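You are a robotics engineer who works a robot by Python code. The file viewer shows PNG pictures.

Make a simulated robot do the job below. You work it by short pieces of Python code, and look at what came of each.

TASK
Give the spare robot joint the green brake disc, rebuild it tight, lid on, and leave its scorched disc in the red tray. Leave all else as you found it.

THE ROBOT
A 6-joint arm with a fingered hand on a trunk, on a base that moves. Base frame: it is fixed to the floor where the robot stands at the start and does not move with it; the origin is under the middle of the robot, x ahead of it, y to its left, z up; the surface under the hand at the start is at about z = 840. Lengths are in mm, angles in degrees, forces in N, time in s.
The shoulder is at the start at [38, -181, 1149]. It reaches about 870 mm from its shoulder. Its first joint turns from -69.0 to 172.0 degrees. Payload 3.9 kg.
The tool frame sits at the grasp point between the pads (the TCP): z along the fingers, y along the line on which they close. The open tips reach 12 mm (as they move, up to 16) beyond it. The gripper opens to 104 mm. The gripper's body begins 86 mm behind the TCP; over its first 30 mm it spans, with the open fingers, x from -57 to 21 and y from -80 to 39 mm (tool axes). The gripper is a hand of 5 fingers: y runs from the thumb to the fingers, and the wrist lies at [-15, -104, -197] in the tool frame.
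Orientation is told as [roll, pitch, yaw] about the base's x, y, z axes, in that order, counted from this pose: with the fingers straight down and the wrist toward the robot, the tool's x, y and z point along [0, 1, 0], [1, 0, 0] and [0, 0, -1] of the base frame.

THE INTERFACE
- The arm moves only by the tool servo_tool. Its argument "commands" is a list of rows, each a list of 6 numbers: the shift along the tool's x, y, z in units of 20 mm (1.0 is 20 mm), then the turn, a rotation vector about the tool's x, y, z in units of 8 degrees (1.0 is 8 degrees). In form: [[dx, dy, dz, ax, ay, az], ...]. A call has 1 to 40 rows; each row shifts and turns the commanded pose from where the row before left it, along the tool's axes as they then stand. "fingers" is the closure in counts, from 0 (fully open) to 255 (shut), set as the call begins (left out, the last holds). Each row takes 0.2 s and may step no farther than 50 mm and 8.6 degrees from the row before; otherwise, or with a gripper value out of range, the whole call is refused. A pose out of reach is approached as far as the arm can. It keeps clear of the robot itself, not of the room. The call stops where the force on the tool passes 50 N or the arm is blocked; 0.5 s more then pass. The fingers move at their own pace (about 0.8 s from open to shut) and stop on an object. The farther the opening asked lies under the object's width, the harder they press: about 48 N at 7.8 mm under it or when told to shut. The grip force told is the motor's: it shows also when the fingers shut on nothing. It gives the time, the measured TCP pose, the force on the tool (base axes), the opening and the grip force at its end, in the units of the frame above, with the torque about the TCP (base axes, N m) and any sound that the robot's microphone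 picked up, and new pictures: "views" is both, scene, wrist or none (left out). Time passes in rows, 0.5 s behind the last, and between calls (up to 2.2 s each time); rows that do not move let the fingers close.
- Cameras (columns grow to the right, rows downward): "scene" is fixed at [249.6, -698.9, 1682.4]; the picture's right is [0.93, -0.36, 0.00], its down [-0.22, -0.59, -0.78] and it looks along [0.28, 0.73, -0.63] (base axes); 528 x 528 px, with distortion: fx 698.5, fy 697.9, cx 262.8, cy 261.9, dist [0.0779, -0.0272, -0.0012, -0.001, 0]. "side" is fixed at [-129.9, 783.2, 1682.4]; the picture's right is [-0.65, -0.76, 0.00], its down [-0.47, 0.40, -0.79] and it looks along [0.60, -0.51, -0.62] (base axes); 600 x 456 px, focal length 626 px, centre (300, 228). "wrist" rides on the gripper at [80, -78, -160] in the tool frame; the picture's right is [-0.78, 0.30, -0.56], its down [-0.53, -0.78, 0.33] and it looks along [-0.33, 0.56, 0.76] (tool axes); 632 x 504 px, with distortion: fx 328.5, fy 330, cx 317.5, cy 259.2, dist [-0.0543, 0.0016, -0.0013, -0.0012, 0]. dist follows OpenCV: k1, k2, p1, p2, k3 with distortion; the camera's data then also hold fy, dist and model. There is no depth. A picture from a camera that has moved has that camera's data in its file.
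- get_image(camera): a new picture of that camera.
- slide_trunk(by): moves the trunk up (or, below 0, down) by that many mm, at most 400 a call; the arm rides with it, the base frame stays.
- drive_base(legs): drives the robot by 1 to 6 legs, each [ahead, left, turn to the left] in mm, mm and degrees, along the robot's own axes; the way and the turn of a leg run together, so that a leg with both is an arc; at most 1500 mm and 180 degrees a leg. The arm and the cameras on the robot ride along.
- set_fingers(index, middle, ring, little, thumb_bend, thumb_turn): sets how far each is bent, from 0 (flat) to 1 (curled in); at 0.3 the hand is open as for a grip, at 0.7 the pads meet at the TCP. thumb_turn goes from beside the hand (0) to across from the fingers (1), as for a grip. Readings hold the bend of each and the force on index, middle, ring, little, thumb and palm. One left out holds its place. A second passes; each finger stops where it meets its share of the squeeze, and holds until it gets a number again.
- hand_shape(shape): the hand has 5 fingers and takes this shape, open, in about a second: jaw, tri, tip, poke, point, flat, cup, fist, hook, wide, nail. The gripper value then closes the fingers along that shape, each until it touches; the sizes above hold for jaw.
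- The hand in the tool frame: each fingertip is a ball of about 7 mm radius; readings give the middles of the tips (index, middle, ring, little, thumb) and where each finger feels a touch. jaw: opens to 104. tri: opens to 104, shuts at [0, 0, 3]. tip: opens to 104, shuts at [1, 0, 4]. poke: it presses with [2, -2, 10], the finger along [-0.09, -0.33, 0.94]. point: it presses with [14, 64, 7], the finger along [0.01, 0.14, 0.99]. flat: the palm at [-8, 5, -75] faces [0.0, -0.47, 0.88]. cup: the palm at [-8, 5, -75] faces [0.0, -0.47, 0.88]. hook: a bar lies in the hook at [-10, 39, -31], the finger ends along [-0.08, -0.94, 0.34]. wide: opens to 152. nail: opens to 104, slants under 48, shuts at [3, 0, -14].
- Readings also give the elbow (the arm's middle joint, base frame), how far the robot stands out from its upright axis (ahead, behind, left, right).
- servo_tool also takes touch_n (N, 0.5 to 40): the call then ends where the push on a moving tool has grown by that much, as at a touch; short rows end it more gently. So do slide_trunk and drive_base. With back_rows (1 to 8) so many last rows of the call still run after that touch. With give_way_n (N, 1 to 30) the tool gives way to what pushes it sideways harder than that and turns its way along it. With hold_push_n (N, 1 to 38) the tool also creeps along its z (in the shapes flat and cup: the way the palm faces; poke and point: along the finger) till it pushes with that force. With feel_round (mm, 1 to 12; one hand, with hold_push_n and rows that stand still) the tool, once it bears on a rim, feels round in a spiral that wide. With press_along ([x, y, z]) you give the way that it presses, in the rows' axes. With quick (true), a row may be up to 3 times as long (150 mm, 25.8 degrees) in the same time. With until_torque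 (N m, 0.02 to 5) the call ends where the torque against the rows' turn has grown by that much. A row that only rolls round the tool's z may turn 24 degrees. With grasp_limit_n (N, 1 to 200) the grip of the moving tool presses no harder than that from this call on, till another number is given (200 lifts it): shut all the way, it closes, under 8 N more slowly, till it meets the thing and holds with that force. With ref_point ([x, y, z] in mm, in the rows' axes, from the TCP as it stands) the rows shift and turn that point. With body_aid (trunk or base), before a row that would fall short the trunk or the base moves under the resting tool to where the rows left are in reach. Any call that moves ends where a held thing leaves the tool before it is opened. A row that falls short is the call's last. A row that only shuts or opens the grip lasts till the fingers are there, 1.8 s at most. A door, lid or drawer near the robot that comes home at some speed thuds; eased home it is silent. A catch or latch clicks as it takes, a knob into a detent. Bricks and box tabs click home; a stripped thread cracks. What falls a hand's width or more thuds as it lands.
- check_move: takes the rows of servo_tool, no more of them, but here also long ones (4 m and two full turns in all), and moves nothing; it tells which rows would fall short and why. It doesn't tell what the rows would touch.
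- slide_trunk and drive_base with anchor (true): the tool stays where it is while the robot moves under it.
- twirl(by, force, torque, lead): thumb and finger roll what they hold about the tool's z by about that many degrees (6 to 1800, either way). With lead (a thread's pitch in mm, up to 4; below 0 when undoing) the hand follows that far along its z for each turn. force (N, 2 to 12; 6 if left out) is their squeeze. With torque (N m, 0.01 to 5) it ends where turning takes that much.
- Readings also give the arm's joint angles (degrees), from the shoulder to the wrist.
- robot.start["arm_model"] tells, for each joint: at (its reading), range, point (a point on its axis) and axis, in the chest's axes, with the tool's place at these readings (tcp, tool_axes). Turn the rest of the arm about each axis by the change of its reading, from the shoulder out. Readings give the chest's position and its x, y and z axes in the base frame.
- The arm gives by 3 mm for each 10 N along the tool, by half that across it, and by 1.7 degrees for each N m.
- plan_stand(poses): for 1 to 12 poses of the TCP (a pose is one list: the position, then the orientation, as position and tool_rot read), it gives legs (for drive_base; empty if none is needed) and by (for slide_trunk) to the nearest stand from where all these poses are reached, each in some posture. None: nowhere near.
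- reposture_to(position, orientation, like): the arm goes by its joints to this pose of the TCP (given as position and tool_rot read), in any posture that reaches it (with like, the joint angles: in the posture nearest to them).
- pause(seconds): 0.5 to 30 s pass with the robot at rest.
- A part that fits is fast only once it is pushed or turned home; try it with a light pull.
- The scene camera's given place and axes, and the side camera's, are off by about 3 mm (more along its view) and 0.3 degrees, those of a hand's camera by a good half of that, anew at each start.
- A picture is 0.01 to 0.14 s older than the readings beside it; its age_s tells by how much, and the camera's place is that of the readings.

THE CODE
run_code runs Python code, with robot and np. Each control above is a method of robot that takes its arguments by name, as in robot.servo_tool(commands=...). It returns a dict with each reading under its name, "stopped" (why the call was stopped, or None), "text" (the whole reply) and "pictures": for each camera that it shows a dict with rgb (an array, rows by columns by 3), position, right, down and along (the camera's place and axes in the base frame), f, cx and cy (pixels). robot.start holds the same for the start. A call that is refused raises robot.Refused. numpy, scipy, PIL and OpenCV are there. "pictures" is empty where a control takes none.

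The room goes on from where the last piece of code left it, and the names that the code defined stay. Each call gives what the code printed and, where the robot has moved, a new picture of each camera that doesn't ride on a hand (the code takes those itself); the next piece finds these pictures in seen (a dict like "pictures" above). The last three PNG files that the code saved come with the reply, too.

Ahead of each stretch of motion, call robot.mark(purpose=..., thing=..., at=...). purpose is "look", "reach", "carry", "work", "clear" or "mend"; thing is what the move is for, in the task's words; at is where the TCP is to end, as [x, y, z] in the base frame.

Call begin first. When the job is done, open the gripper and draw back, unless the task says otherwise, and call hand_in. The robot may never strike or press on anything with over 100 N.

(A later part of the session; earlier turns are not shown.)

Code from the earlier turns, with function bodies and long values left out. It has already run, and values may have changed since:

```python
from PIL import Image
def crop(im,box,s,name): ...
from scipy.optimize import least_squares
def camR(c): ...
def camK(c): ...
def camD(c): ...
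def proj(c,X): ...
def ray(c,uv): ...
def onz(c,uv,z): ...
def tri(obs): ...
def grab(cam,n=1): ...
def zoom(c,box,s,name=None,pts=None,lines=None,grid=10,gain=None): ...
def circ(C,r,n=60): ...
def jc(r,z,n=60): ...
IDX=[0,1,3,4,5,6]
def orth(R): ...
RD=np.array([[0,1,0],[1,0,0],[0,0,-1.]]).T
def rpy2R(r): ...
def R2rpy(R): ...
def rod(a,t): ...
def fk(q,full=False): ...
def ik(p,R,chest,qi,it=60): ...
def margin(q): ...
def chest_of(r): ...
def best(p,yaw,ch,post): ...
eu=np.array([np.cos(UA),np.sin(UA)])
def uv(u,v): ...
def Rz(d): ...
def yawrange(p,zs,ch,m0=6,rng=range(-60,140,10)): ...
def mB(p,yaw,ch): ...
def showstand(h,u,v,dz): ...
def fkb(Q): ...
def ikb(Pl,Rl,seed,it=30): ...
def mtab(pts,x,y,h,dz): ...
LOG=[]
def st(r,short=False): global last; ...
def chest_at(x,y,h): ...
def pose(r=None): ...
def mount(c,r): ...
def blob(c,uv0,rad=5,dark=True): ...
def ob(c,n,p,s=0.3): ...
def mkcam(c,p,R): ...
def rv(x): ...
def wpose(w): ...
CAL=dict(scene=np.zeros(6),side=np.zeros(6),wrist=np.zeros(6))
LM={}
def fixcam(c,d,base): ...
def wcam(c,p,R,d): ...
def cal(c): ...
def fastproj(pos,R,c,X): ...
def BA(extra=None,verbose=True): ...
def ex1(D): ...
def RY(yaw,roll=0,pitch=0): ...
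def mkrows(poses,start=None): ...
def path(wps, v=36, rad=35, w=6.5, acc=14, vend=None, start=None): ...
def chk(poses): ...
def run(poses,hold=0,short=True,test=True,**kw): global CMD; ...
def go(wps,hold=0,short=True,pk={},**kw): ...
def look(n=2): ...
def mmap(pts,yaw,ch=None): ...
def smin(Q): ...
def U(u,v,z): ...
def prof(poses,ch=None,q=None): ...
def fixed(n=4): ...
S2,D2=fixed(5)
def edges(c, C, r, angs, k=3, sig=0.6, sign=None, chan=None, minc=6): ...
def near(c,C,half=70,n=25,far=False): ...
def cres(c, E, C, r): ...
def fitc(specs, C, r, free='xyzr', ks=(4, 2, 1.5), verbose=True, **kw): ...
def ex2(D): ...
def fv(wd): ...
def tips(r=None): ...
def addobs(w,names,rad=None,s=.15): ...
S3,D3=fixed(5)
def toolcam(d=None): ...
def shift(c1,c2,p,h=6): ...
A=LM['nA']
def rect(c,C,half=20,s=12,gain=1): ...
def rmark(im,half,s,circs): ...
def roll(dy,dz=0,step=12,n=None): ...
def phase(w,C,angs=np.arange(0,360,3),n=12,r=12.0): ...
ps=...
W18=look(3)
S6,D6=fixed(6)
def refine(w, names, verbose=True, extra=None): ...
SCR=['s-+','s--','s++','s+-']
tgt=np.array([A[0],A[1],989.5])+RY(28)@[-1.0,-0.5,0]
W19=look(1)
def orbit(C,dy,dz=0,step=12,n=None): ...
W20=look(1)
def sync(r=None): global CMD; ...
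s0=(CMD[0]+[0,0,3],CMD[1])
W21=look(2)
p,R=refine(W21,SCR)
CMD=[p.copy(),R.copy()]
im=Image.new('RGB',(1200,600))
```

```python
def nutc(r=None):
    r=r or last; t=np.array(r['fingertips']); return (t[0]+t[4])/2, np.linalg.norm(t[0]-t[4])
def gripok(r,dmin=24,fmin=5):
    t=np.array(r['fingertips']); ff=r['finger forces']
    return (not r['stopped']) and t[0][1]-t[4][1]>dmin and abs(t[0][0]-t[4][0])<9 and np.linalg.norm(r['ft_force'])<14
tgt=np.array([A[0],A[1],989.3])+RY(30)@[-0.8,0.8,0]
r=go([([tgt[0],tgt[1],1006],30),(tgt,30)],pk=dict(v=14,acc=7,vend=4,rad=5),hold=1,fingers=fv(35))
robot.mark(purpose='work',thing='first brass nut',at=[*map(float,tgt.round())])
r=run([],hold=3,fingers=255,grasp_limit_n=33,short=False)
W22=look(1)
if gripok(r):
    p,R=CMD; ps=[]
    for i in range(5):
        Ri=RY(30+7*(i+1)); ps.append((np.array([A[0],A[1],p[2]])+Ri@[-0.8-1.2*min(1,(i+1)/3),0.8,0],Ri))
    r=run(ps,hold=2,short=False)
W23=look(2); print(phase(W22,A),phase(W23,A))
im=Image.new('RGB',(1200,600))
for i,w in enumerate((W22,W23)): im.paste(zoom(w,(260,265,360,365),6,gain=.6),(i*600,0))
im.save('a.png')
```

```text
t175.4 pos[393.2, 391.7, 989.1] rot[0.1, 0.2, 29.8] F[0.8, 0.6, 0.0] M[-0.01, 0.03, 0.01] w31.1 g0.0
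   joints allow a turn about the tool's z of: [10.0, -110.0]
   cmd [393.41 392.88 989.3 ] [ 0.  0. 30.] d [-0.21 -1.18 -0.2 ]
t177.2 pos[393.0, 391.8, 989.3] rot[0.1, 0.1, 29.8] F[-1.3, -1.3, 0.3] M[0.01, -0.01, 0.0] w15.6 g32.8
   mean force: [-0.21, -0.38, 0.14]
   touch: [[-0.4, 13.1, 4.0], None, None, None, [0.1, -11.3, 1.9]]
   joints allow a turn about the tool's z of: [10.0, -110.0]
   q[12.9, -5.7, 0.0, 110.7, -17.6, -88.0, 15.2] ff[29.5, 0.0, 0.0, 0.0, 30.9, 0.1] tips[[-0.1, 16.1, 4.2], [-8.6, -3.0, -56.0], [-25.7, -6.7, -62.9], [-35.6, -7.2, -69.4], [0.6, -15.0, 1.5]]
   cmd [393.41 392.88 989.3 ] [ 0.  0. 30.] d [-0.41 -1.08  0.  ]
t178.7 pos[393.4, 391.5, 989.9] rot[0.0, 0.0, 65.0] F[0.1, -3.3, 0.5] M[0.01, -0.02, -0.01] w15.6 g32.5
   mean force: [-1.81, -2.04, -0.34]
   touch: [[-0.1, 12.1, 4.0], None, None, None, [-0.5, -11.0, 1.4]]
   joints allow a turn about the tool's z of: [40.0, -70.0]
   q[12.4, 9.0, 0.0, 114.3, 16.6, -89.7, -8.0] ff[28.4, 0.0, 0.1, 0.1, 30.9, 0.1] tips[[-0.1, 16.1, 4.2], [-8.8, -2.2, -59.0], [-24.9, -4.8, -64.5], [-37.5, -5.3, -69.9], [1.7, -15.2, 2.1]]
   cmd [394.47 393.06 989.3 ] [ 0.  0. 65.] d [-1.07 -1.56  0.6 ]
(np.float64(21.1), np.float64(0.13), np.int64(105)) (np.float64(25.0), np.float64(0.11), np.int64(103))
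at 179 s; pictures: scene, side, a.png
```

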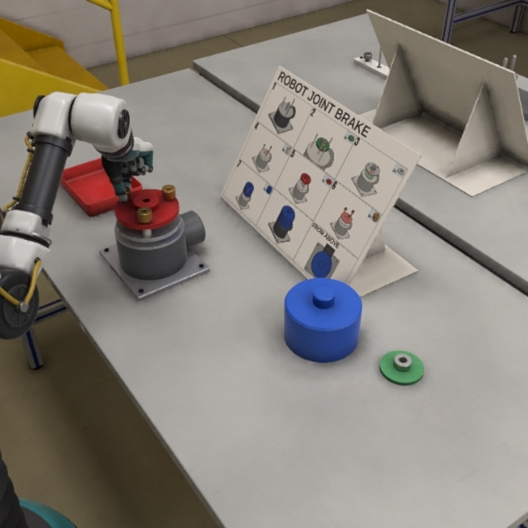

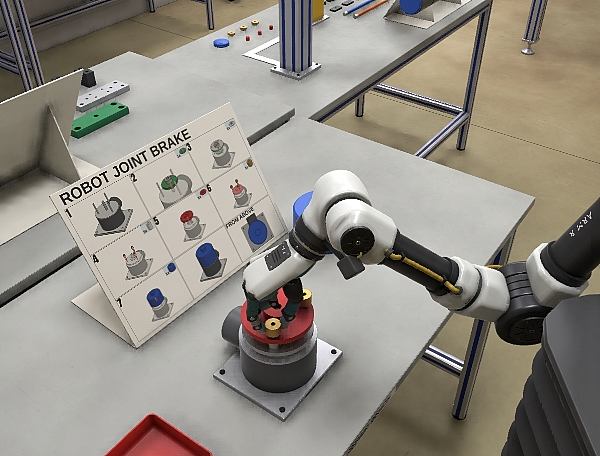

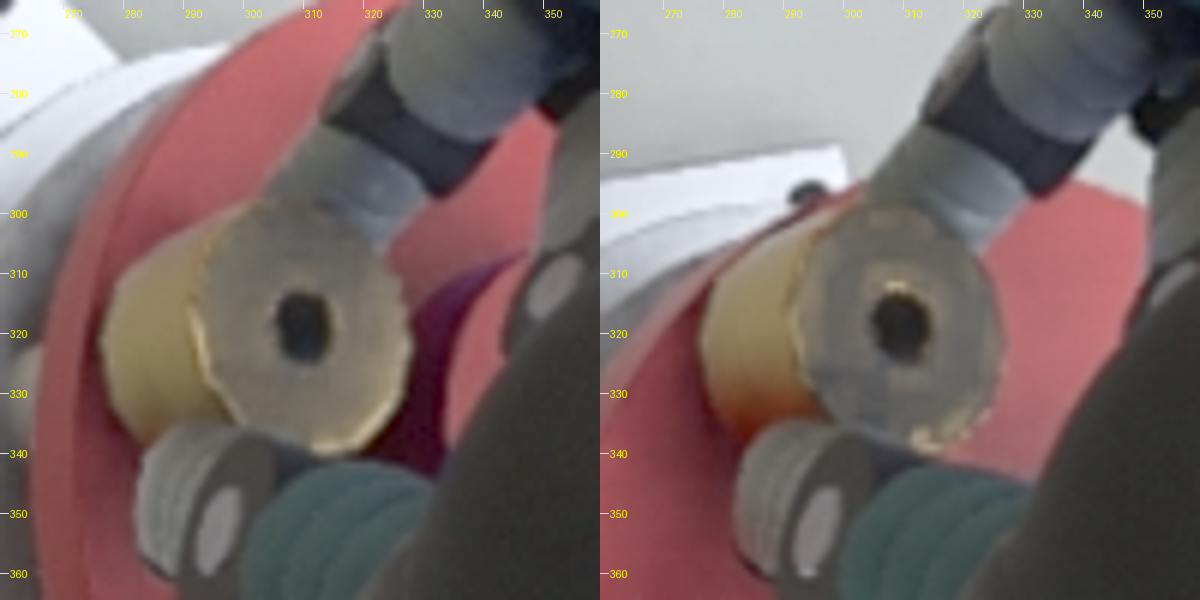

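```python
def rolls(dy,mx=18):
    n=max(1,int(np.ceil(abs(dy)/mx+.8))); wts=np.ones(n)
    if n>2: wts[0]=.55; wts[-1]=.55
    p,R=CMD; cs_=np.cumsum(wts)/wts.sum()*dy
    return [(p.copy(),Rz(a)@R) for a in cs_]
def yaw_now(): return R2rpy(CMD[1])[2]
def q_run(poses,pre=0,hold=0,**kw):
    # quiet version; pre = zero rows before (they wait for the fingers)
    global CMD,last
    rows=[[0.]*6]*pre+mkrows(poses)+[[0.]*6]*hold
    rows=[[0.0 if abs(x)<1e-7 else x for x in row] for row in rows]
    r=robot.servo_tool(commands=rows,**kw); last=r; LOG.append({k:v for k,v in r.items() if k!='pictures'})
    if r['stopped']: print('  STOP',r['stopped']); sync(r)
    elif len(poses): CMD=[np.array(poses[-1][0]),poses[-1][1]]
    return r
def brief(r,tag=''):
    t=np.array(r['fingertips']); print(tag,f"t{r['clock']} p{r['position']} yaw{r['tool_rot'][2]} F{r.get('mean force',r['ft_force'])} Mz{r['moment'][2]} ff{r['finger forces'][0]},{r['finger forces'][4]} i{t[0]} th{t[4]}",r.get('heard',''))
def nut_in_tool(w,z0=-3.5,k=3):
    # nut's top centre in the tool frame, its height free, from the outline
    c=wcam(w,np.zeros(3),RD,CAL['wrist']); return c
def nutz(w,C,guess):
    refine(w,SCR,False); c=cal(w); x=fitc([(c,np.arange(0,360,4))],[C[0],C[1],guess],11.9,free='zr',ks=(3,1.5),verbose=False); return x[2]
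TURN={'nA':70}
# recentre on the stud while finishing the stroke
cen=np.array([A[0],A[1],989.6])+[0.6,1.0,0]
r=q_run([(cen,RY(73)),(cen,RY(81)),(cen,RY(89)),(cen,RY(96))],fingers=255,grasp_limit_n=12); brief(r); TURN['nA']+=31
zn=993.5
for k in range(5):
    r=q_run(rolls(27-yaw_now()),pre=1,fingers=fv(33)); brief(r,'back')
    w=look(1); zn=nutz(w,A,zn); print('   nut top',round(zn,2),'after',TURN['nA'],phase(w,[A[0],A[1],zn]))
    if r['stopped'] or np.linalg.norm(r['ft_force'])>4: break
    r=q_run(rolls(69),pre=1,hold=1,fingers=255,grasp_limit_n=12); brief(r,'turn'); TURN['nA']+=69
    if not gripok(r): break
w=look(1); zoom(w,(260,265,360,365),6,'a.png',gain=.6)
```

```text
t180.0 p[393.4, 393.7, 988.6] yaw95.7 F[2.9, 0.0, 0.0] Mz0.02 ff11.4,11.5 i[ 0.4 15.9  4.3] th[ -1.2 -17.    3.2] 
back t182.4 p[392.9, 393.3, 990.0] yaw26.7 F[0.4, 0.6, 0.1] Mz0.01 ff0.1,0.0 i[ 0.5 24.3  3.6] th[ -0.2 -24.2   3.1] 
   nut top 995.48 after 101 (np.float64(30.0), np.float64(0.08), np.int64(111))
turn t184.7 p[392.6, 394.1, 989.7] yaw96.0 F[1.0, 2.7, 0.6] Mz-0.05 ff11.9,9.9 i[-0.3 15.4  3.7] th[  0.7 -18.6   3.8] 
back t187.0 p[392.1, 393.3, 988.7] yaw27.0 F[-0.2, 0.3, 0.0] Mz0.02 ff0.0,0.0 i[ 0.  24.   3.6] th[ -0.3 -25.2   2.6] 
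   nut top 993.86 after 170 (np.float64(14.3), np.float64(0.09), np.int64(109))
turn t189.5 p[393.6, 394.2, 990.9] yaw95.8 F[0.8, 1.1, 0.7] Mz-0.01 ff11.4,9.7 i[-0.1 15.9  3.4] th[  1.3 -16.7   3.2] 
back t191.8 p[392.6, 392.4, 989.2] yaw26.9 F[-0.8, 0.2, 0.3] Mz0.01 ff0.0,0.1 i[-0.3 24.2  4.5] th[  0.2 -23.9   3.4] 
   nut top 994.48 after 239 (np.float64(16.3), np.float64(0.17), np.int64(105))
turn t194.2 p[392.8, 394.1, 989.2] yaw95.7 F[0.0, -0.4, -0.2] Mz-0.03 ff10.9,11.2 i[ 0.3 16.   3.6] th[  0.5 -17.1   3.2] 
back t196.5 p[392.7, 393.8, 988.7] yaw26.9 F[1.2, 0.4, 0.0] Mz-0.03 ff0.1,0.0 i[ 0.8 23.3  4.2] th[  0. -25.   3.] 
   nut top 994.44 after 308 (np.float64(2.9), np.float64(0.1), np.int64(100))
turn t198.6 p[392.9, 394.4, 989.1] yaw95.9 F[-0.6, -0.9, 0.6] Mz-0.01 ff10.6,11.1 i[ 0.9 14.5  4.4] th[  1.1 -16.6   3. ] 
back t200.9 p[392.7, 393.0, 989.8] yaw26.7 F[-0.2, 0.6, -0.1] Mz-0.02 ff0.0,0.0 i[ 0.2 23.7  3.7] th[  0.  -24.4   3.1] 
   nut top 994.89 after 377 (np.float64(3.4), np.float64(0.15), np.int64(101))
turn t203.2 p[392.2, 393.7, 989.9] yaw96.0 F[0.2, 2.7, 0.1] Mz-0.03 ff12.3,10.1 i[-0.2 16.1  4.2] th[  0.3 -16.6   1.8]
at 203 s; pictures: scene, side, a.png
```

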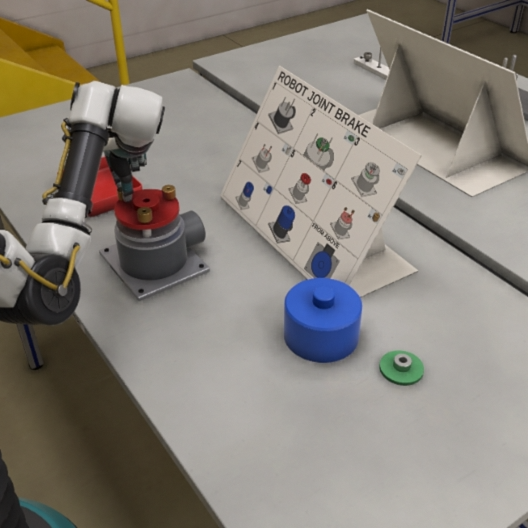

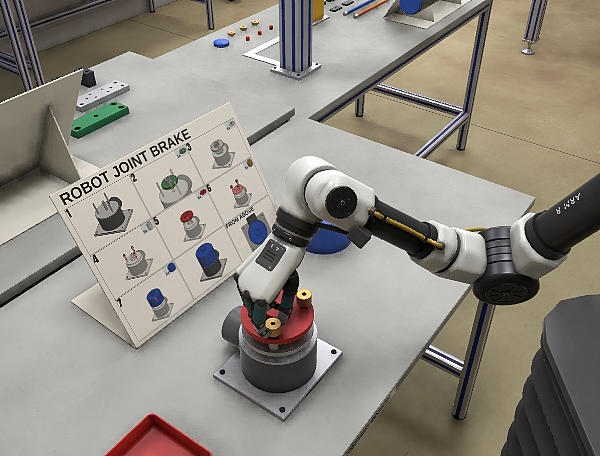

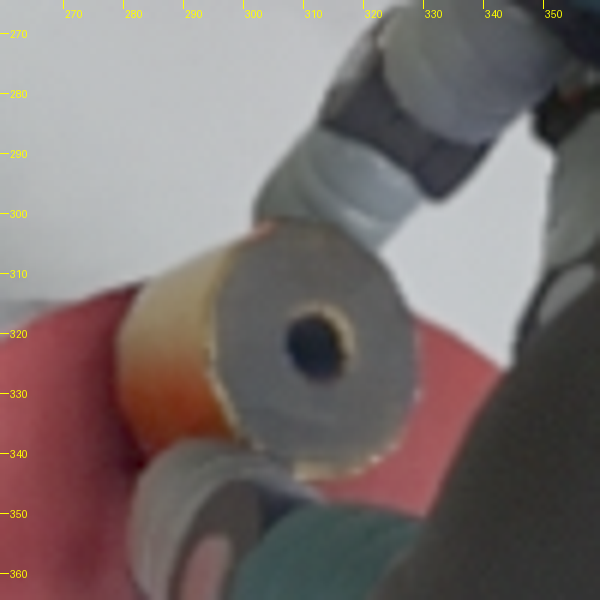

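```python
D7=grab('side',3); print('side shift',shift(D2,D7,(272.5,323.7),3)/-0.46)
def pull(h=1.5):
    return [(CMD[0]+[0,0,h],CMD[1])]
r=q_run(pull(),hold=3); brief(r,'pull')
def undo_stroke(y0,y1,dz,F=12,h=1.5):
    # from the lifted end of a stroke: open, sink and swing back, pinch, turn, lift lightly
    p=CMD[0]-[0,0,h-dz]; R=CMD[1]
    global_start=[(p,R)]
    sv=list(CMD); CMD[0]=p; ps=rolls(y0-yaw_now()); CMD[0]=sv[0]
    r=q_run(global_start+ps,pre=1,fingers=fv(33))
    if r['stopped'] or np.linalg.norm(r['ft_force'])>4: brief(r,'back!'); return None
    ps=rolls(y1-y0); ps.append((ps[-1][0]+[0,0,h],ps[-1][1]))
    r=q_run(ps,pre=1,hold=2,fingers=255,grasp_limit_n=F); brief(r,'turn')
    return r if gripok(r) else None
if r['mean force'][2]<-1.5:
    for k in range(5):
        r=undo_stroke(27,96,0.24); TURN['nA']+=69
        if r is None or r['mean force'][2]>-1.5: break
print(TURN)
w=look(1); zoom(w,(260,265,360,365),6,'a.png',gain=.6)
D8=grab('side',3); print('side shift',shift(D7,D8,(272.5,323),3)/-0.46)
im=Image.new('RGB',(1200,600))
for i,D in enumerate((D2,D7,D8)): im.paste(zoom(D,(262,314,282,344),20),(i*400,0))
im.save('b.png')
```

```text
side shift [-0.02  1.66]
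pull t204.1 p[392.3, 393.6, 990.1] yaw95.9 F[-0.04, 2.2, 0.36] Mz-0.03 ff12.2,9.8 i[-0.2 16.1  4.2] th[  0.3 -16.6   1.8] 
{'nA': 446}
side shift [-0. -0.]
at 204 s; pictures: scene, side, a.png, b.png
```

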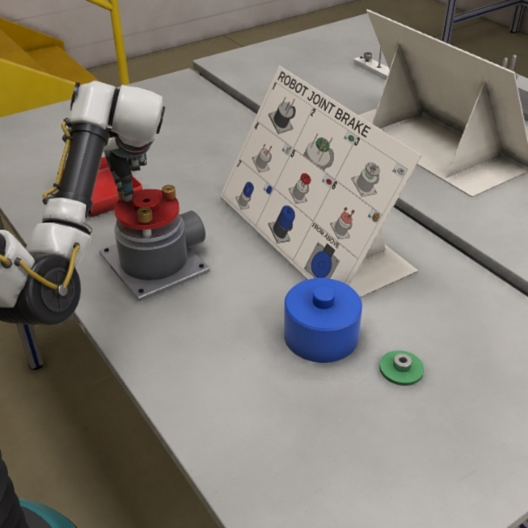

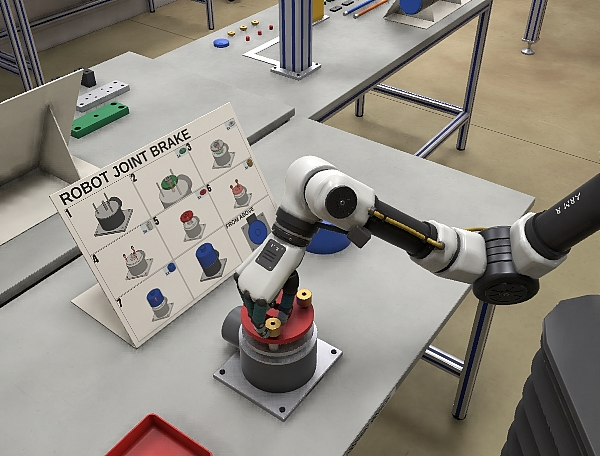

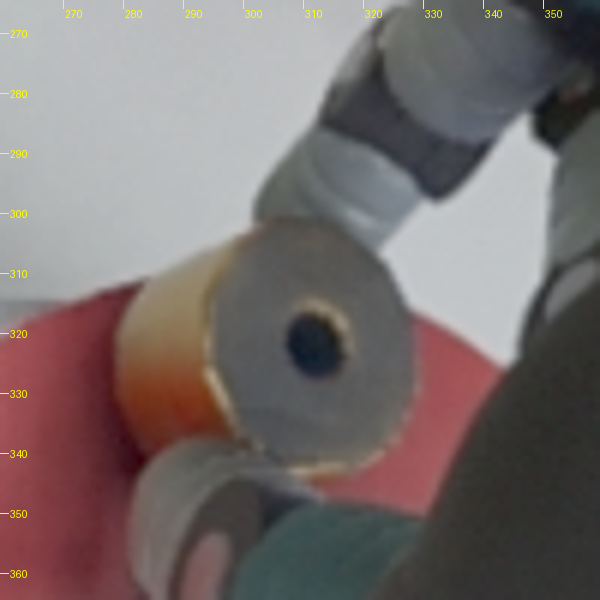

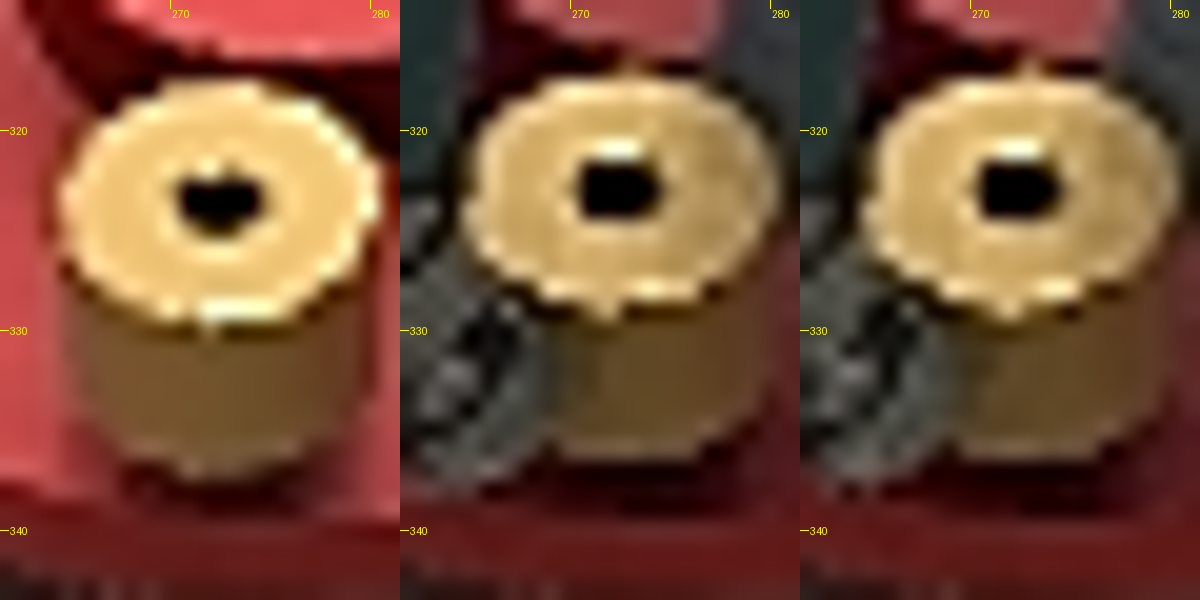

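```python
r=q_run(pull(2.5),hold=3); brief(r,'pull')
w=look(1); zoom(w,(260,265,360,365),6,'a.png',gain=.6)
D8=grab('side',3); print('side shift',shift(D7,D8,(272.5,323),3)/-0.46)
```

```text
pull t205.0 p[392.2, 393.3, 990.4] yaw96.0 F[-0.25, 3.02, -4.06] Mz-0.02 ff12.0,8.7 i[-0.2 16.1  4.2] th[  0.3 -16.6   1.8] 
side shift [0.01 0.01]
at 205 s; pictures: scene, side, a.png
```

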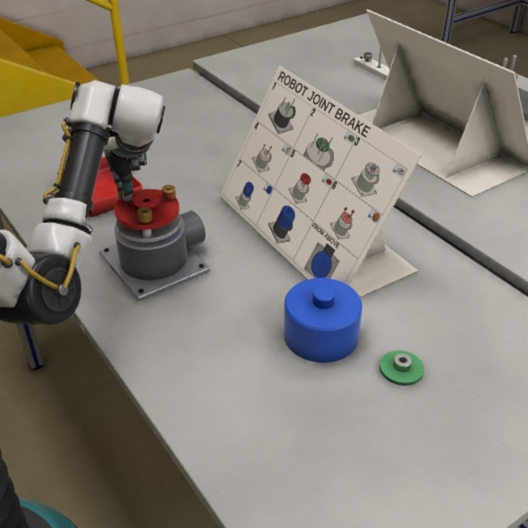

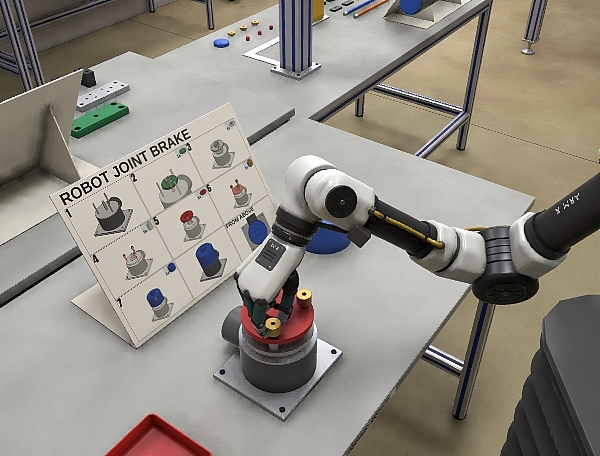

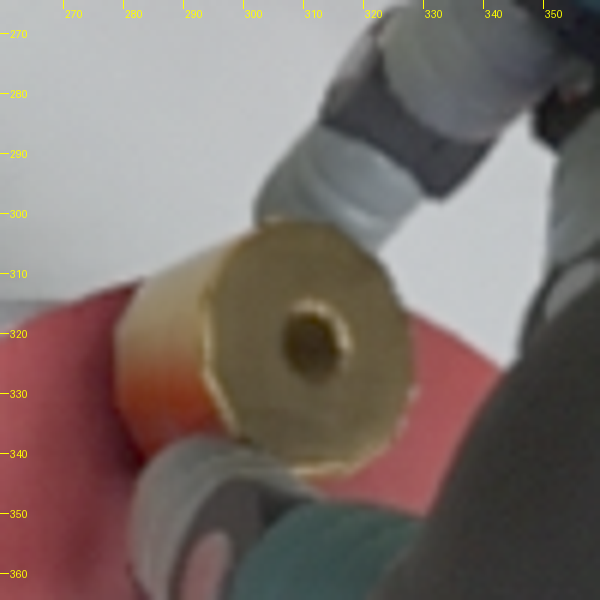

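```python
def undo_stroke(C,z,y0,y1,F=12,h=3.5):
    # open, settle to grip height z and swing back; pinch, turn, lift lightly
    p=np.array([C[0],C[1],z]); sv=list(CMD); first=[(p,CMD[1])]
    CMD[0]=p; ps=rolls(y0-yaw_now()); CMD[0]=sv[0]
    r=q_run(first+ps,pre=1,fingers=fv(33))
    if r['stopped'] or np.linalg.norm(r['ft_force'])>4: brief(r,'back!'); return None
    ps=rolls(y1-y0)
    if h: ps.append((ps[-1][0]+[0,0,h],ps[-1][1]))
    r=q_run(ps,pre=1,hold=2 if h else 0,fingers=255,grasp_limit_n=F); brief(r,'turn')
    return r if gripok(r) else None
CA=cen[:2]+[0,-0.5]
for k in range(9):
    z=989.6+TURN['nA']/360*1.3
    r=undo_stroke(CA,z,27,97); TURN['nA']+=70
    if r is None or r['mean force'][2]>-1.6: break
print(TURN)
w=look(1); zoom(w,(260,265,360,365),6,'a.png',gain=.6)
D8=grab('side',3); print(blob(D8,(272.5,321.5),4),blob(D2,(272.5,323.5),4))
im=Image.new('RGB',(1200,600))
for i,D in enumerate((D2,D7,D8)): im.paste(zoom(D,(262,312,282,342),20),(i*400,0))
im.save('b.png')
```

```text
turn t211.2 p[393.8, 393.4, 991.2] yaw96.8 F[0.81, 3.23, -4.97] Mz-0.04 ff12.6,9.9 i[ 1.3 16.4  3.7] th[  1.5 -16.9   2.1] 
turn t216.9 p[395.3, 392.9, 992.2] yaw97.1 F[3.07, 1.71, -4.21] Mz-0.06 ff12.2,9.5 i[-0.8 16.8  4.2] th[  0.  -15.4   3.8] 
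turn t222.3 p[393.6, 393.5, 992.1] yaw96.5 F[1.59, 0.84, -6.09] Mz-0.01 ff9.4,9.1 i[ 0.  16.4  3.7] th[  1.  -16.3   1.9] 
turn t228.2 p[392.1, 393.8, 993.5] yaw96.9 F[-0.18, 2.76, -4.71] Mz-0.03 ff11.3,8.0 i[ 0.1 16.4  4.1] th[  1.  -17.1   1.6] 
turn t234.4 p[393.9, 393.5, 993.6] yaw96.9 F[0.93, -0.58, -4.34] Mz-0.01 ff8.9,9.0 i[ 1.  16.3  3. ] th[  1.  -17.2   2.3] 
turn t240.5 p[393.0, 392.0, 993.8] yaw97.0 F[1.69, 1.86, -5.34] Mz-0.03 ff10.3,8.6 i[ 0.7 17.   3.8] th[  0.2 -16.1   3.6] 
turn t246.2 p[393.9, 394.0, 993.1] yaw96.7 F[0.87, 2.43, -3.73] Mz-0.02 ff10.8,9.0 i[ 0.7 15.7  3.1] th[  1.6 -17.    1.5] 
turn t252.4 p[393.4, 392.7, 994.0] yaw97.0 F[0.15, 2.73, -4.9] Mz-0.06 ff12.3,8.9 i[ 0.7 16.3  3.5] th[ -0.1 -16.6   3.3] 
turn t258.3 p[392.6, 393.0, 993.8] yaw96.7 F[0.08, 2.31, -4.55] Mz-0.03 ff9.8,7.1 i[ 1.3 16.1  3.7] th[ -0.5 -17.    2.3] 
{'nA': 1076}
[272.58 322.03] [272.51 323.78]
at 258 s; pictures: scene, side, a.png, b.png
```

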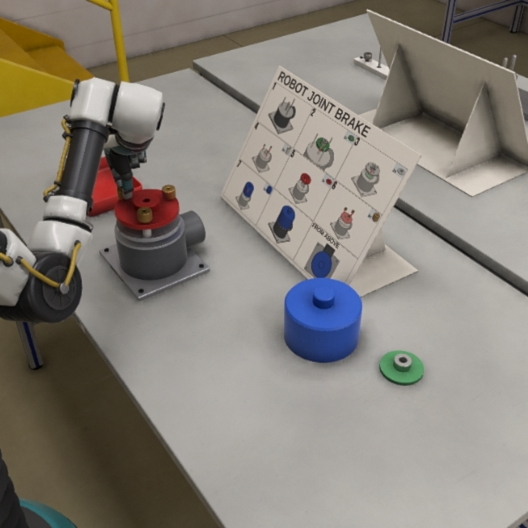

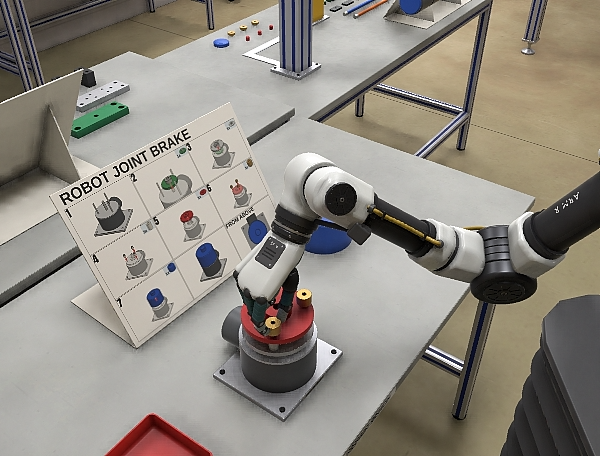

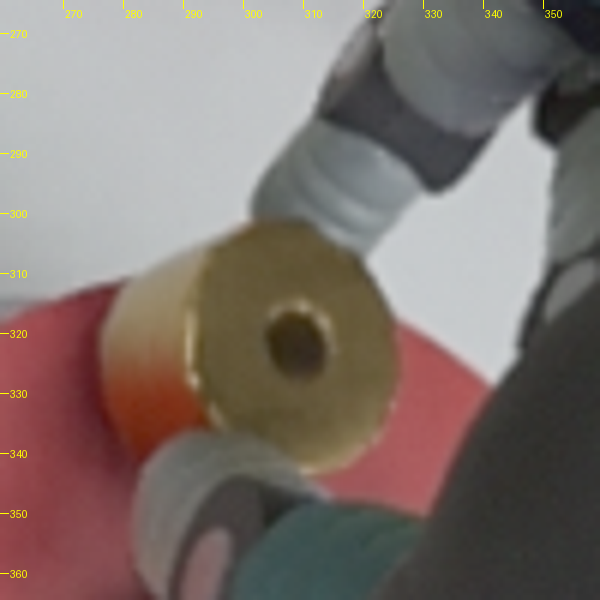

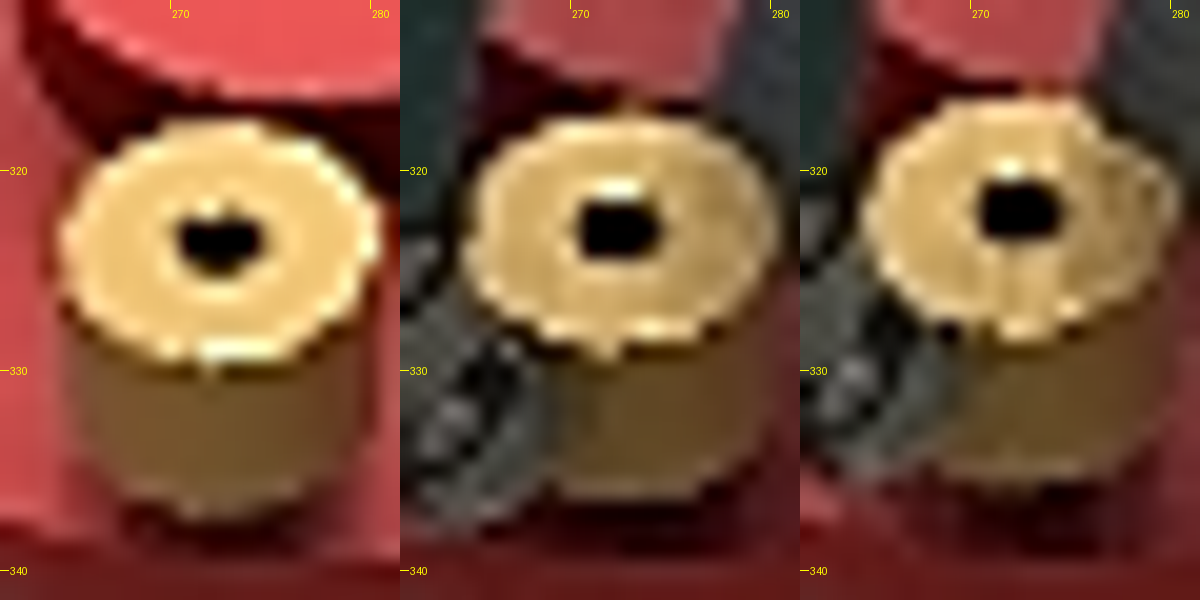

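```python
for y in (110,120,130,140):
    m,Q=mmap([[A[0],A[1],1000]],y); print(y,m.round(0),smin(Q).round(0),Q[0][IDX].round(0))
for k in range(8):
    z=990.0+TURN['nA']/360*1.25
    y1=min(125,105+7*k)
    r=undo_stroke(CA,z,27,y1); TURN['nA']+=y1-27
    if r is None or r['mean force'][2]>-1.6: break
print(TURN)
w=look(1); zoom(w,(260,265,360,365),6,'a.png',gain=.6)
D9=grab('side',3)
im=Image.new('RGB',(1200,600))
for i,D in enumerate((D2,D8,D9)): im.paste(zoom(D,(262,312,282,342),20),(i*400,0))
im.save('b.png')
```

```text
110 [16.] [85.] [ 21.  21. 104.  53. -99. -42.]
120 [12.] [88.] [  24.   21.  100.   57. -103.  -51.]
130 [6.] [89.] [  28.   20.   95.   60. -109.  -60.]
140 [1.] [88.] [  31.   19.   91.   60. -114.  -69.]
turn t264.6 p[393.8, 394.7, 994.1] yaw104.9 F[3.0, 2.36, -4.36] Mz-0.02 ff11.7,9.6 i[ 0.6 16.2  3.9] th[ -0.1 -16.9   3.1] 
turn t271.0 p[393.5, 392.3, 996.1] yaw111.8 F[-1.24, 1.31, -2.99] Mz0.04 ff8.9,6.7 i[ 0.3 16.7  4.4] th[ -0.2 -16.4   2.5] 
turn t277.4 p[393.4, 393.7, 996.1] yaw119.1 F[3.12, 2.55, -4.87] Mz-0.05 ff9.7,8.9 i[ 0.3 17.6  4.4] th[ -1.2 -16.1   2.2] 
turn t283.8 p[393.7, 393.8, 997.0] yaw124.9 F[1.65, 3.74, -4.63] Mz-0.07 ff11.2,9.3 i[ 0.9 16.3  4.7] th[ -0.1 -17.1   2.5] 
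turn t290.7 p[393.5, 392.4, 998.8] yaw125.0 F[-0.29, 0.01, -0.28] Mz0.01 ff10.0,10.0 i[-0.4 16.2  3.2] th[  1.3 -15.7   3.1] 
{'nA': 1527}
at 291 s; pictures: scene, side, a.png, b.png
```

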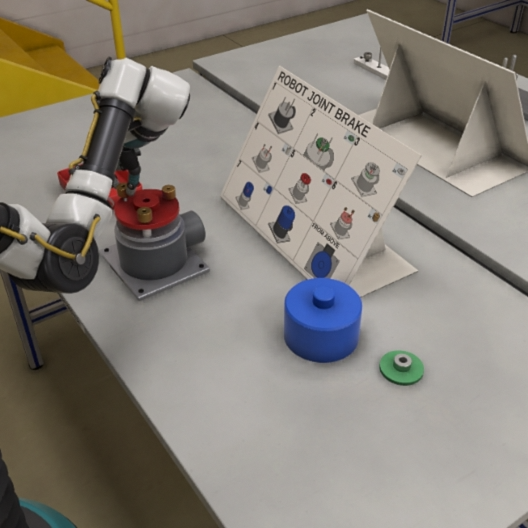

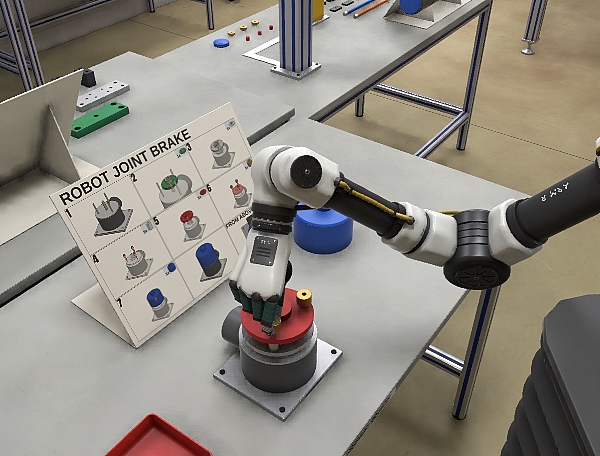

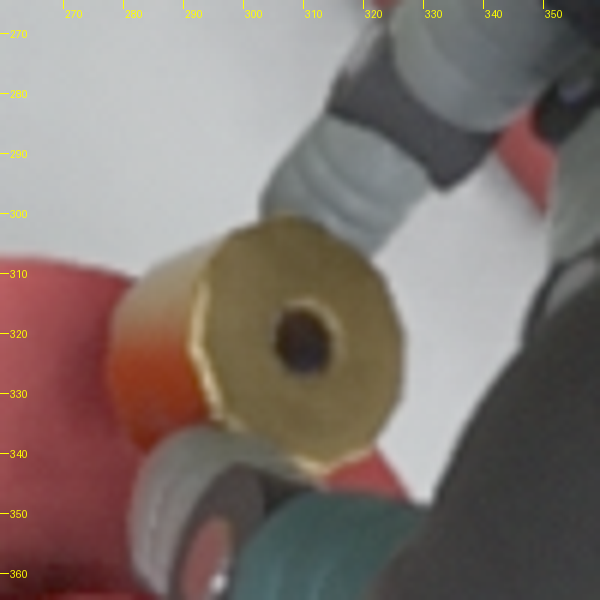

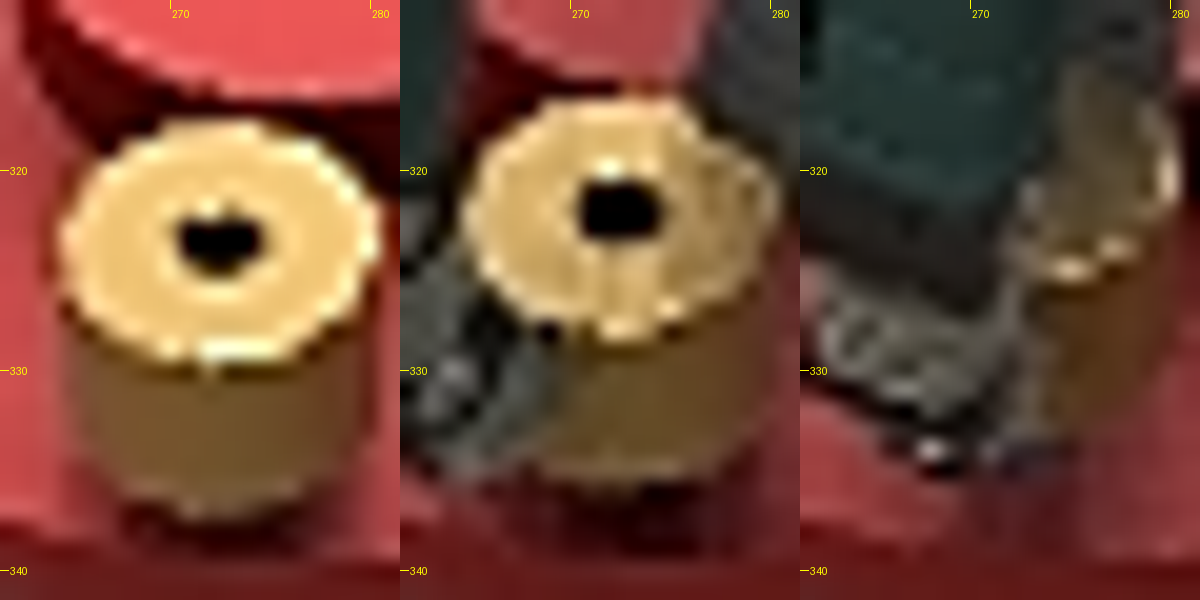

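```python
def handspheres(w=24,shape='tip'):
    h=w/2; S=[(0,h+6,4,7),(0,h+16,-12,9),(2,h*.6+36,-35,10),(5,48,-75,14),(0,-h-6,3,8),(0,-h-18,-12,10),(0,-h*.6-38,-45,14),(0,-52,-85,20),
       (-25,-5,-60,9),(-37,-6,-66,9),(-26,24,-48,10),(-44,20,-55,10),(-40,30,-85,18),(-40,-10,-100,20),(-35,-60,-105,22),(80,-78,-160,26),(-15,-104,-197,58)]
    if shape=='tip': S+=[(-9,-3,-50,9),(-9,22,-40,10)]
    else: S=[(9,)+s[1:] if i<3 else s for i,s in enumerate(S)]+[(-10,h+6,4,7),(-10,h+16,-12,9),(-11,h*.6+36,-35,10)]
    return np.array(S,float)
JC=np.array([*np.mean([LM[n] for n in ('nA','nB','nC')],0)[:2],0]); print('JC',JC)
OBST={'housing':(*JC[:2],64,930),'stack':(*JC[:2],58,975.5),'hub':(*JC[:2],23,985),'nB':(*LM['nB'][:2],12.5,993.5),'nC':(*LM['nC'][:2],12.5,993.5),
      'boss':(*(JC[:2]+70*eu),42,925),'lid':(641,66,65,922),'lidknob':(641,66,18,940)}
def clear(poses,S=None,held=None,skip=(),sub=3):
    # smallest gap of hand spheres (and a held upright cylinder: r, z below TCP) to the obstacles
    S=handspheres() if S is None else S; best={}
    PP=[CMD]+list(poses)
    for (p0,R0),(p1,R1) in zip(PP[:-1],PP[1:]):
        for t in np.arange(1,sub+1)/sub:
            p=p0+(p1-p0)*t; R=orth(R0+(R1-R0)*t); X=p+S[:,:3]@R.T
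            for k,(x,y,r_,zt) in OBST.items():
                if k in skip: continue
                dr=np.hypot(X[:,0]-x,X[:,1]-y)-r_; dz=X[:,2]-zt
                d=(np.hypot(np.maximum(dr,0),np.maximum(dz,0))+np.minimum(np.maximum(dr,dz),0)-S[:,3]).min()
                if held: d=min(d,max(np.hypot(p[0]-x,p[1]-y)-r_-held[0],p[2]-held[1]-zt))
                if d<best.get(k,(1e9,))[0]: best[k]=(round(float(d),1),p.round(0).tolist())
    return sorted([(v[0],k,v[1]) for k,v in best.items()])[:4]
def rep(ps,**kw):
    pr=prof(ps); print('rows',len(ps),'margin',pr[:,3].min(),'smin',pr[:,4].min(),'dq',pr[:,5].max(),clear(ps,**kw)); return pr
SPOT={'nA':uv(362,178),'nB':uv(362,136),'nC':uv(362,94),'sA':uv(404,160),'sB':uv(408,120),'sC':uv(412,80)}
ZT=843.0
s=SPOT['nA']
ps=path([(CMD[0]+[0,0,14],120),(U(425,262,1012),85),(U(380,190,935),55),([*s,895],50),([*s,866],50)],rad=[6,35,30,10],v=34,w=8)
pr=rep(ps,held=(12,15)); print(pr)
rr=robot.check_move(commands=mkrows(ps)); print(rr['text'][:300])
```

```text
JC [424.1  360.11   0.  ]
rows 13 margin 10.0 smin 54.0 dq 9.0 [(5.6, 'hub', [393.0, 394.0, 1001.0]), (9.4, 'stack', [347.0, 341.0, 997.0]), (20.5, 'nC', [333.0, 300.0, 960.0]), (27.5, 'housing', [335.0, 307.0, 966.0])]
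[[ 393.  394. 1005.   10.   88.    2.   26.   21.   99.   59. -105.  -53.]
 [ 390.  391. 1012.   12.   84.    6.   24.   22.  104.   58. -103.  -46.]
 [ 380.  382. 1012.   15.   78.    9.   19.   23.  110.   55. -100.  -38.]
 [ 371.  373. 1012.   18.   71.    8.   15.   24.  116.   51.  -97.  -30.]
 [ 361.  363. 1010.   21.   64.    8.   10.   23.  121.   46.  -94.  -22.]
 [ 352.  351. 1005.   19.   59.    7.    6.   23.  125.   40.  -92.  -15.]
 [ 344.  335.  993.   15.   55.    7.    0.   21.  129.   33.  -89.   -9.]
 [ 337.  314.  973.   13.   54.    7.   -7.   20.  131.   26.  -85.   -3.]
 [ 330.  293.  953.   12.   54.    7.  -13.   19.  132.   19.  -80.    2.]
 [ 322.  273.  928.   13.   59.    7.  -18.   15.  131.   12.  -75.    6.]
 [ 311.  261.  899.   15.   66.    6.  -22.   11.  129.    6.  -69.    8.]
 [ 310.  259.  876.   19.   74.    4.  -23.   10.  125.    5.  -65.    7.]
 [ 310.  259.  866.   21.   77.    2.  -23.   10.  123.    5.  -63.    6.]]
every row is in reach
fingertips at the last pose, as now bent (base frame): [[320.0, 271.0, 862.0], [314.0, 251.0, 924.0], [325.0, 238.0, 931.0], [334.0, 230.0, 936.0], [298.0, 246.0, 862.0]]
at 291 s; pictures: scene, side
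```

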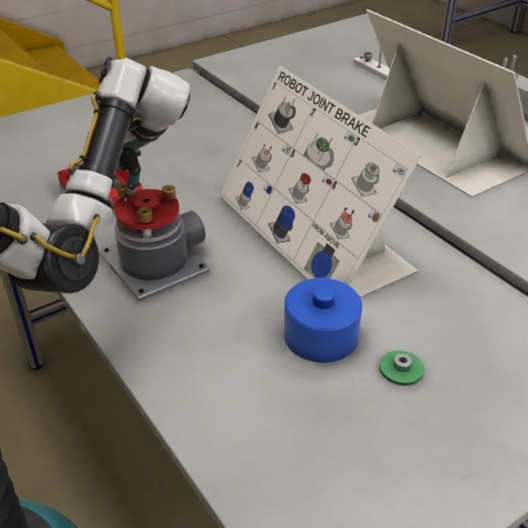

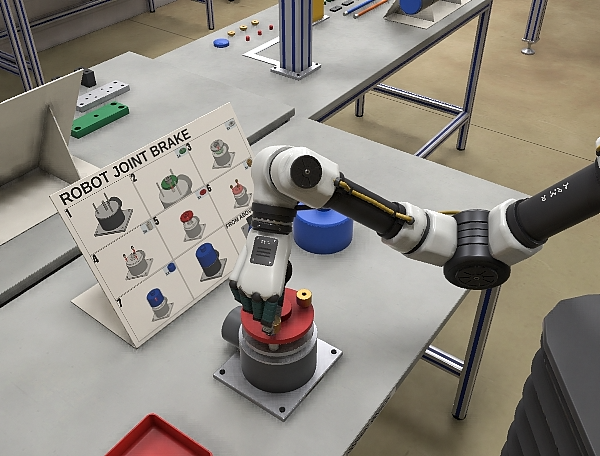

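```python
robot.mark(purpose='carry',thing='first brass nut',at=[*map(float,s.round()),858])
s0=(CMD[0]+[0,0,8],CMD[1])
ps=[s0]+path([(CMD[0]+[0,0,15],120),(U(425,262,1014),85),(U(380,190,935),55),([*s,895],50),([*s,864],50)],rad=[6,35,30,10],v=34,w=8,start=s0,vend=6)
r=run(ps,hold=1,short=False)
WA=look(1)
def lower(d=12,step=2,touch=2.5,**kw):
    p,R=CMD; n=int(np.ceil(d/step)); return run([(p-[0,0,step*(i+1)],R) for i in range(n)],touch_n=touch,short=False,**kw)
if gripok(r): r=lower(12)
WA2=look(1); S7,D10=fixed(3)
im=Image.new('RGB',(1200,1200))
for i,w in enumerate((WA,WA2)): im.paste(zoom(w,(260,265,360,365),6,gain=.6),(i*600,0))
im.paste(zoom(cal(D10),(252,308,292,348),15),(0,600)); im.paste(zoom(cal(S7),(104,175,144,215),15),(600,600)); im.save('a.png')
```

```text
t294.9 pos[310.7, 259.6, 863.3] rot[0.3, -0.2, 50.0] F[0.5, 0.9, -0.8] M[-0.02, -0.01, -0.01] w21.8 g12.2
   touch: [[-0.9, 12.8, 3.6], None, None, None, [-0.9, -11.1, 3.1]]
   joints allow a turn about the tool's z of: [10.0, -110.0]
   q[-23.2, 9.4, 0.0, 122.9, 4.9, -62.5, 6.4] ff[10.1, 0.0, 0.0, 0.1, 10.0, 0.0] tips[[-0.4, 16.2, 3.2], [-8.5, -2.5, -59.3], [-24.8, -5.4, -65.7], [-36.8, -4.3, -70.4], [0.8, -16.0, 1.4]]
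   cmd [309.54 258.67 864.  ] [ 0.  0. 50.] d [ 1.16  0.93 -0.7 ]
t296.3 pos[309.3, 257.4, 859.3] rot[0.3, -0.2, 50.0] F[0.4, 0.5, 1.4] M[0.02, -0.03, 0.01] w22.1 g12.3 STOP:stopped in row 4: the force on the tool changed by as much as was asked; the commanded pose now lies on the row's line, as far along as the tool got
   touch: [[0.5, 12.0, 3.2], None, None, None, [0.8, -11.1, 2.9]]
   joints allow a turn about the tool's z of: [10.0, -110.0]
   stopped in row 4: the force on the tool changed by as much as was asked; the commanded pose now lies on the row's line, as far along as the tool got
   q[-23.2, 9.1, 0.0, 122.3, 4.8, -61.9, 6.1] ff[10.3, 0.0, 0.1, 0.1, 10.5, 0.1] tips[[-0.4, 16.2, 3.2], [-8.5, -2.5, -59.3], [-24.8, -5.4, -65.7], [-36.8, -4.3, -70.4], [0.9, -15.7, 3.7]]
   text: 
   cmd [309.3 257.4 859.3] [ 0.  0. 50.] d [0. 0. 0.]
at 296 s; pictures: scene, side, a.png
```

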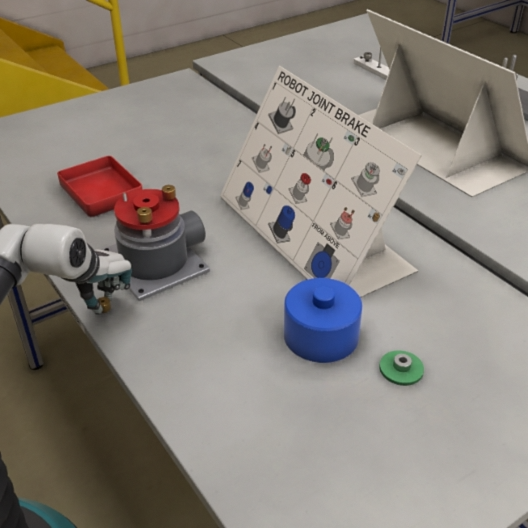

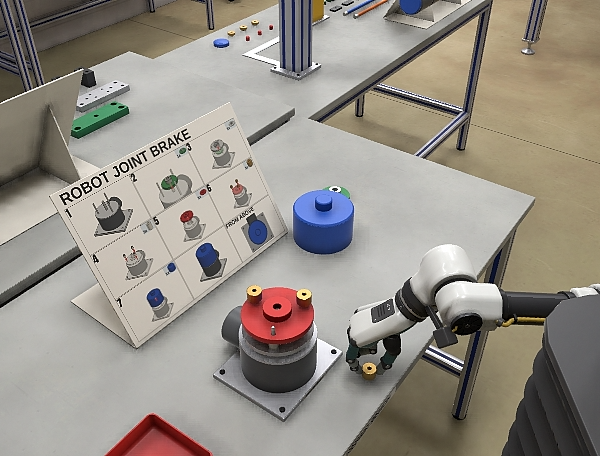

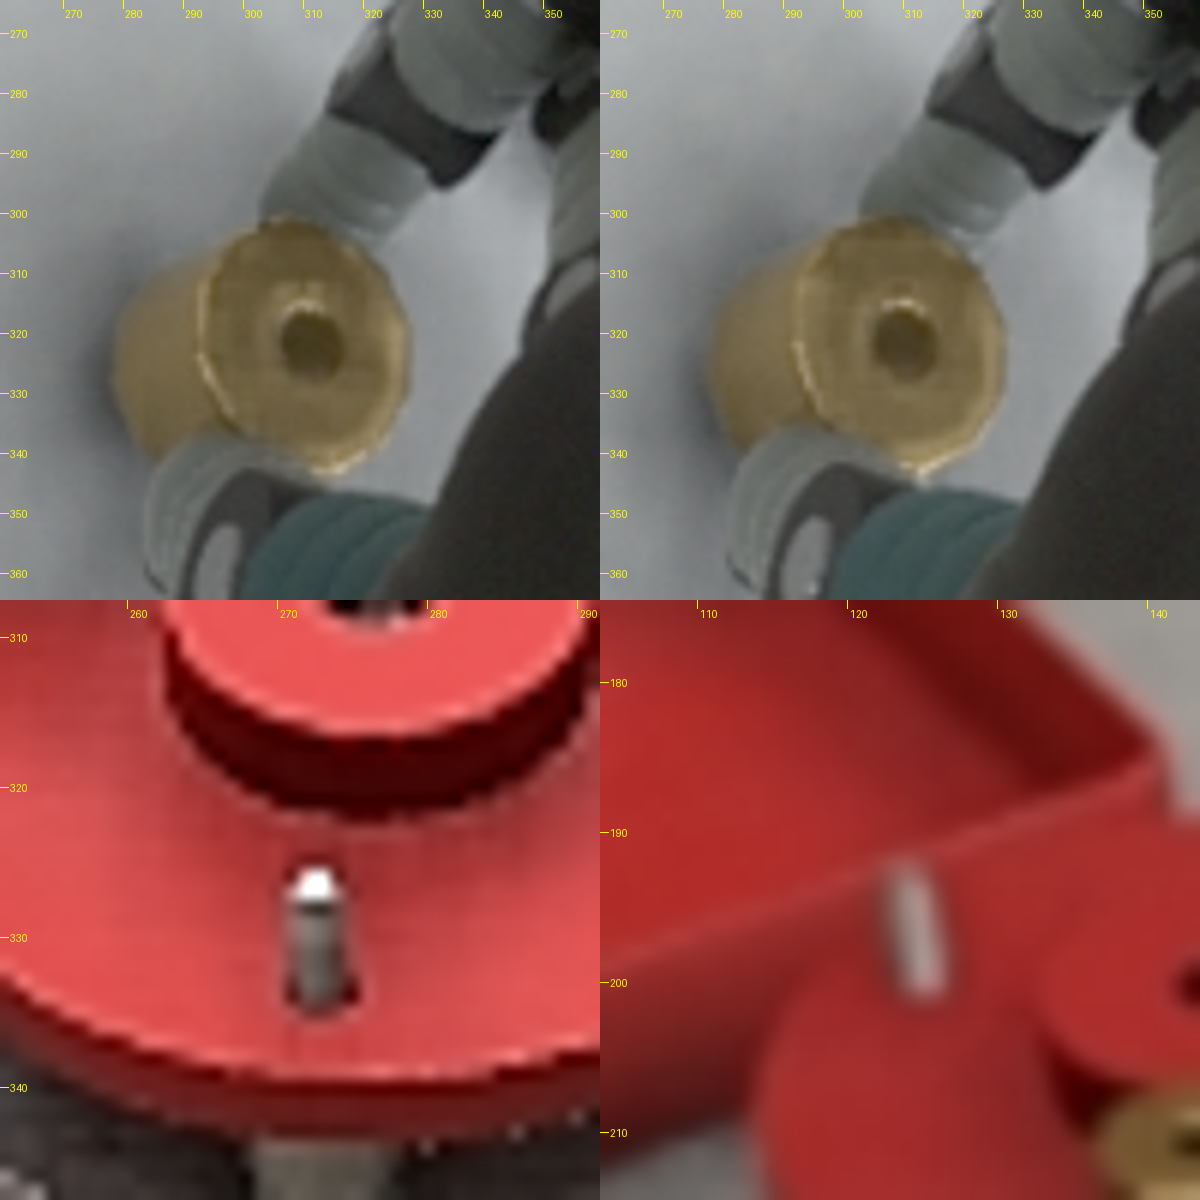

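```python
PARK={'nA':(np.array([309.6,258.2,859.3]),50)}
CMD[0]=np.array([309.54,258.67,858.8])
OBST['stack']=(*JC[:2],58,973.5); OBST['stA']=(*A[:2],3,988); OBST['pA']=(*SPOT['nA'],12.5,863)
robot.mark(purpose='clear',thing='first brass nut',at=[*map(float,SPOT['nA'].round()),885])
r=q_run([],hold=1,fingers=fv(36)); brief(r,'open'); wpa=look(1)
Bn=LM['nB']
robot.mark(purpose='reach',thing='second brass nut',at=[*map(float,Bn[:2].round()),990])
ps=path([(CMD[0]+[0,0,40],50),(U(400,185,985),52),(U(470,215,1030),55),([Bn[0],Bn[1],1024],57),([Bn[0],Bn[1],1012],57)],rad=[20,40,30,8],v=34,w=8,vend=8)
pr=rep(ps,S=handspheres(36))
r=run(ps,hold=2)
w=look(2); p,R=refine(w,SCR+['nB']); 
zoom(cal(w),(130,200,400,470),4,'b.png',grid=20,pts=[LM[n] for n in ('s-+','s--','s++','s+-','nB','nC','rhub')]+[A-[0,0,5.5]],lines=[circ(Bn,12,24)])
```

```text
open t297.7 p[309.3, 257.5, 858.9] yaw50.0 F[0.09, 0.05, 0.31] Mz-0.03 ff0.0,0.0 i[-0.3 25.1  3.1] th[ -0.3 -26.    3.2] 
rows 12 margin 10.0 smin 46.0 dq 7.0 [(3.5, 'pA', [310.0, 259.0, 862.0]), (6.6, 'nC', [375.0, 297.0, 1007.0]), (11.3, 'nB', [469.0, 371.0, 1012.0]), (15.5, 'stack', [360.0, 287.0, 994.0])]
t301.2 pos[468.9, 368.8, 1013.3] rot[-0.1, 0.0, 56.7] F[-0.8, 0.1, -0.7] M[0.0, -0.01, -0.02] w38.1 g0.0
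   mean force: [0.12, 0.14, 0.3]
   joints allow a turn about the tool's z of: [110.0, -80.0]
   cmd [ 468.65  371.15 1012.  ] [ 0.  0. 57.] d [ 0.25 -2.35  1.3 ]
  refine n 2 d [ 0.46  0.81  0.51 -0.09  0.    0.08] res 1.9316770461452393 pose [ 468.58  370.09 1013.11] [-0.14  0.03 56.82]
at 301 s; pictures: scene, side, b.png
```

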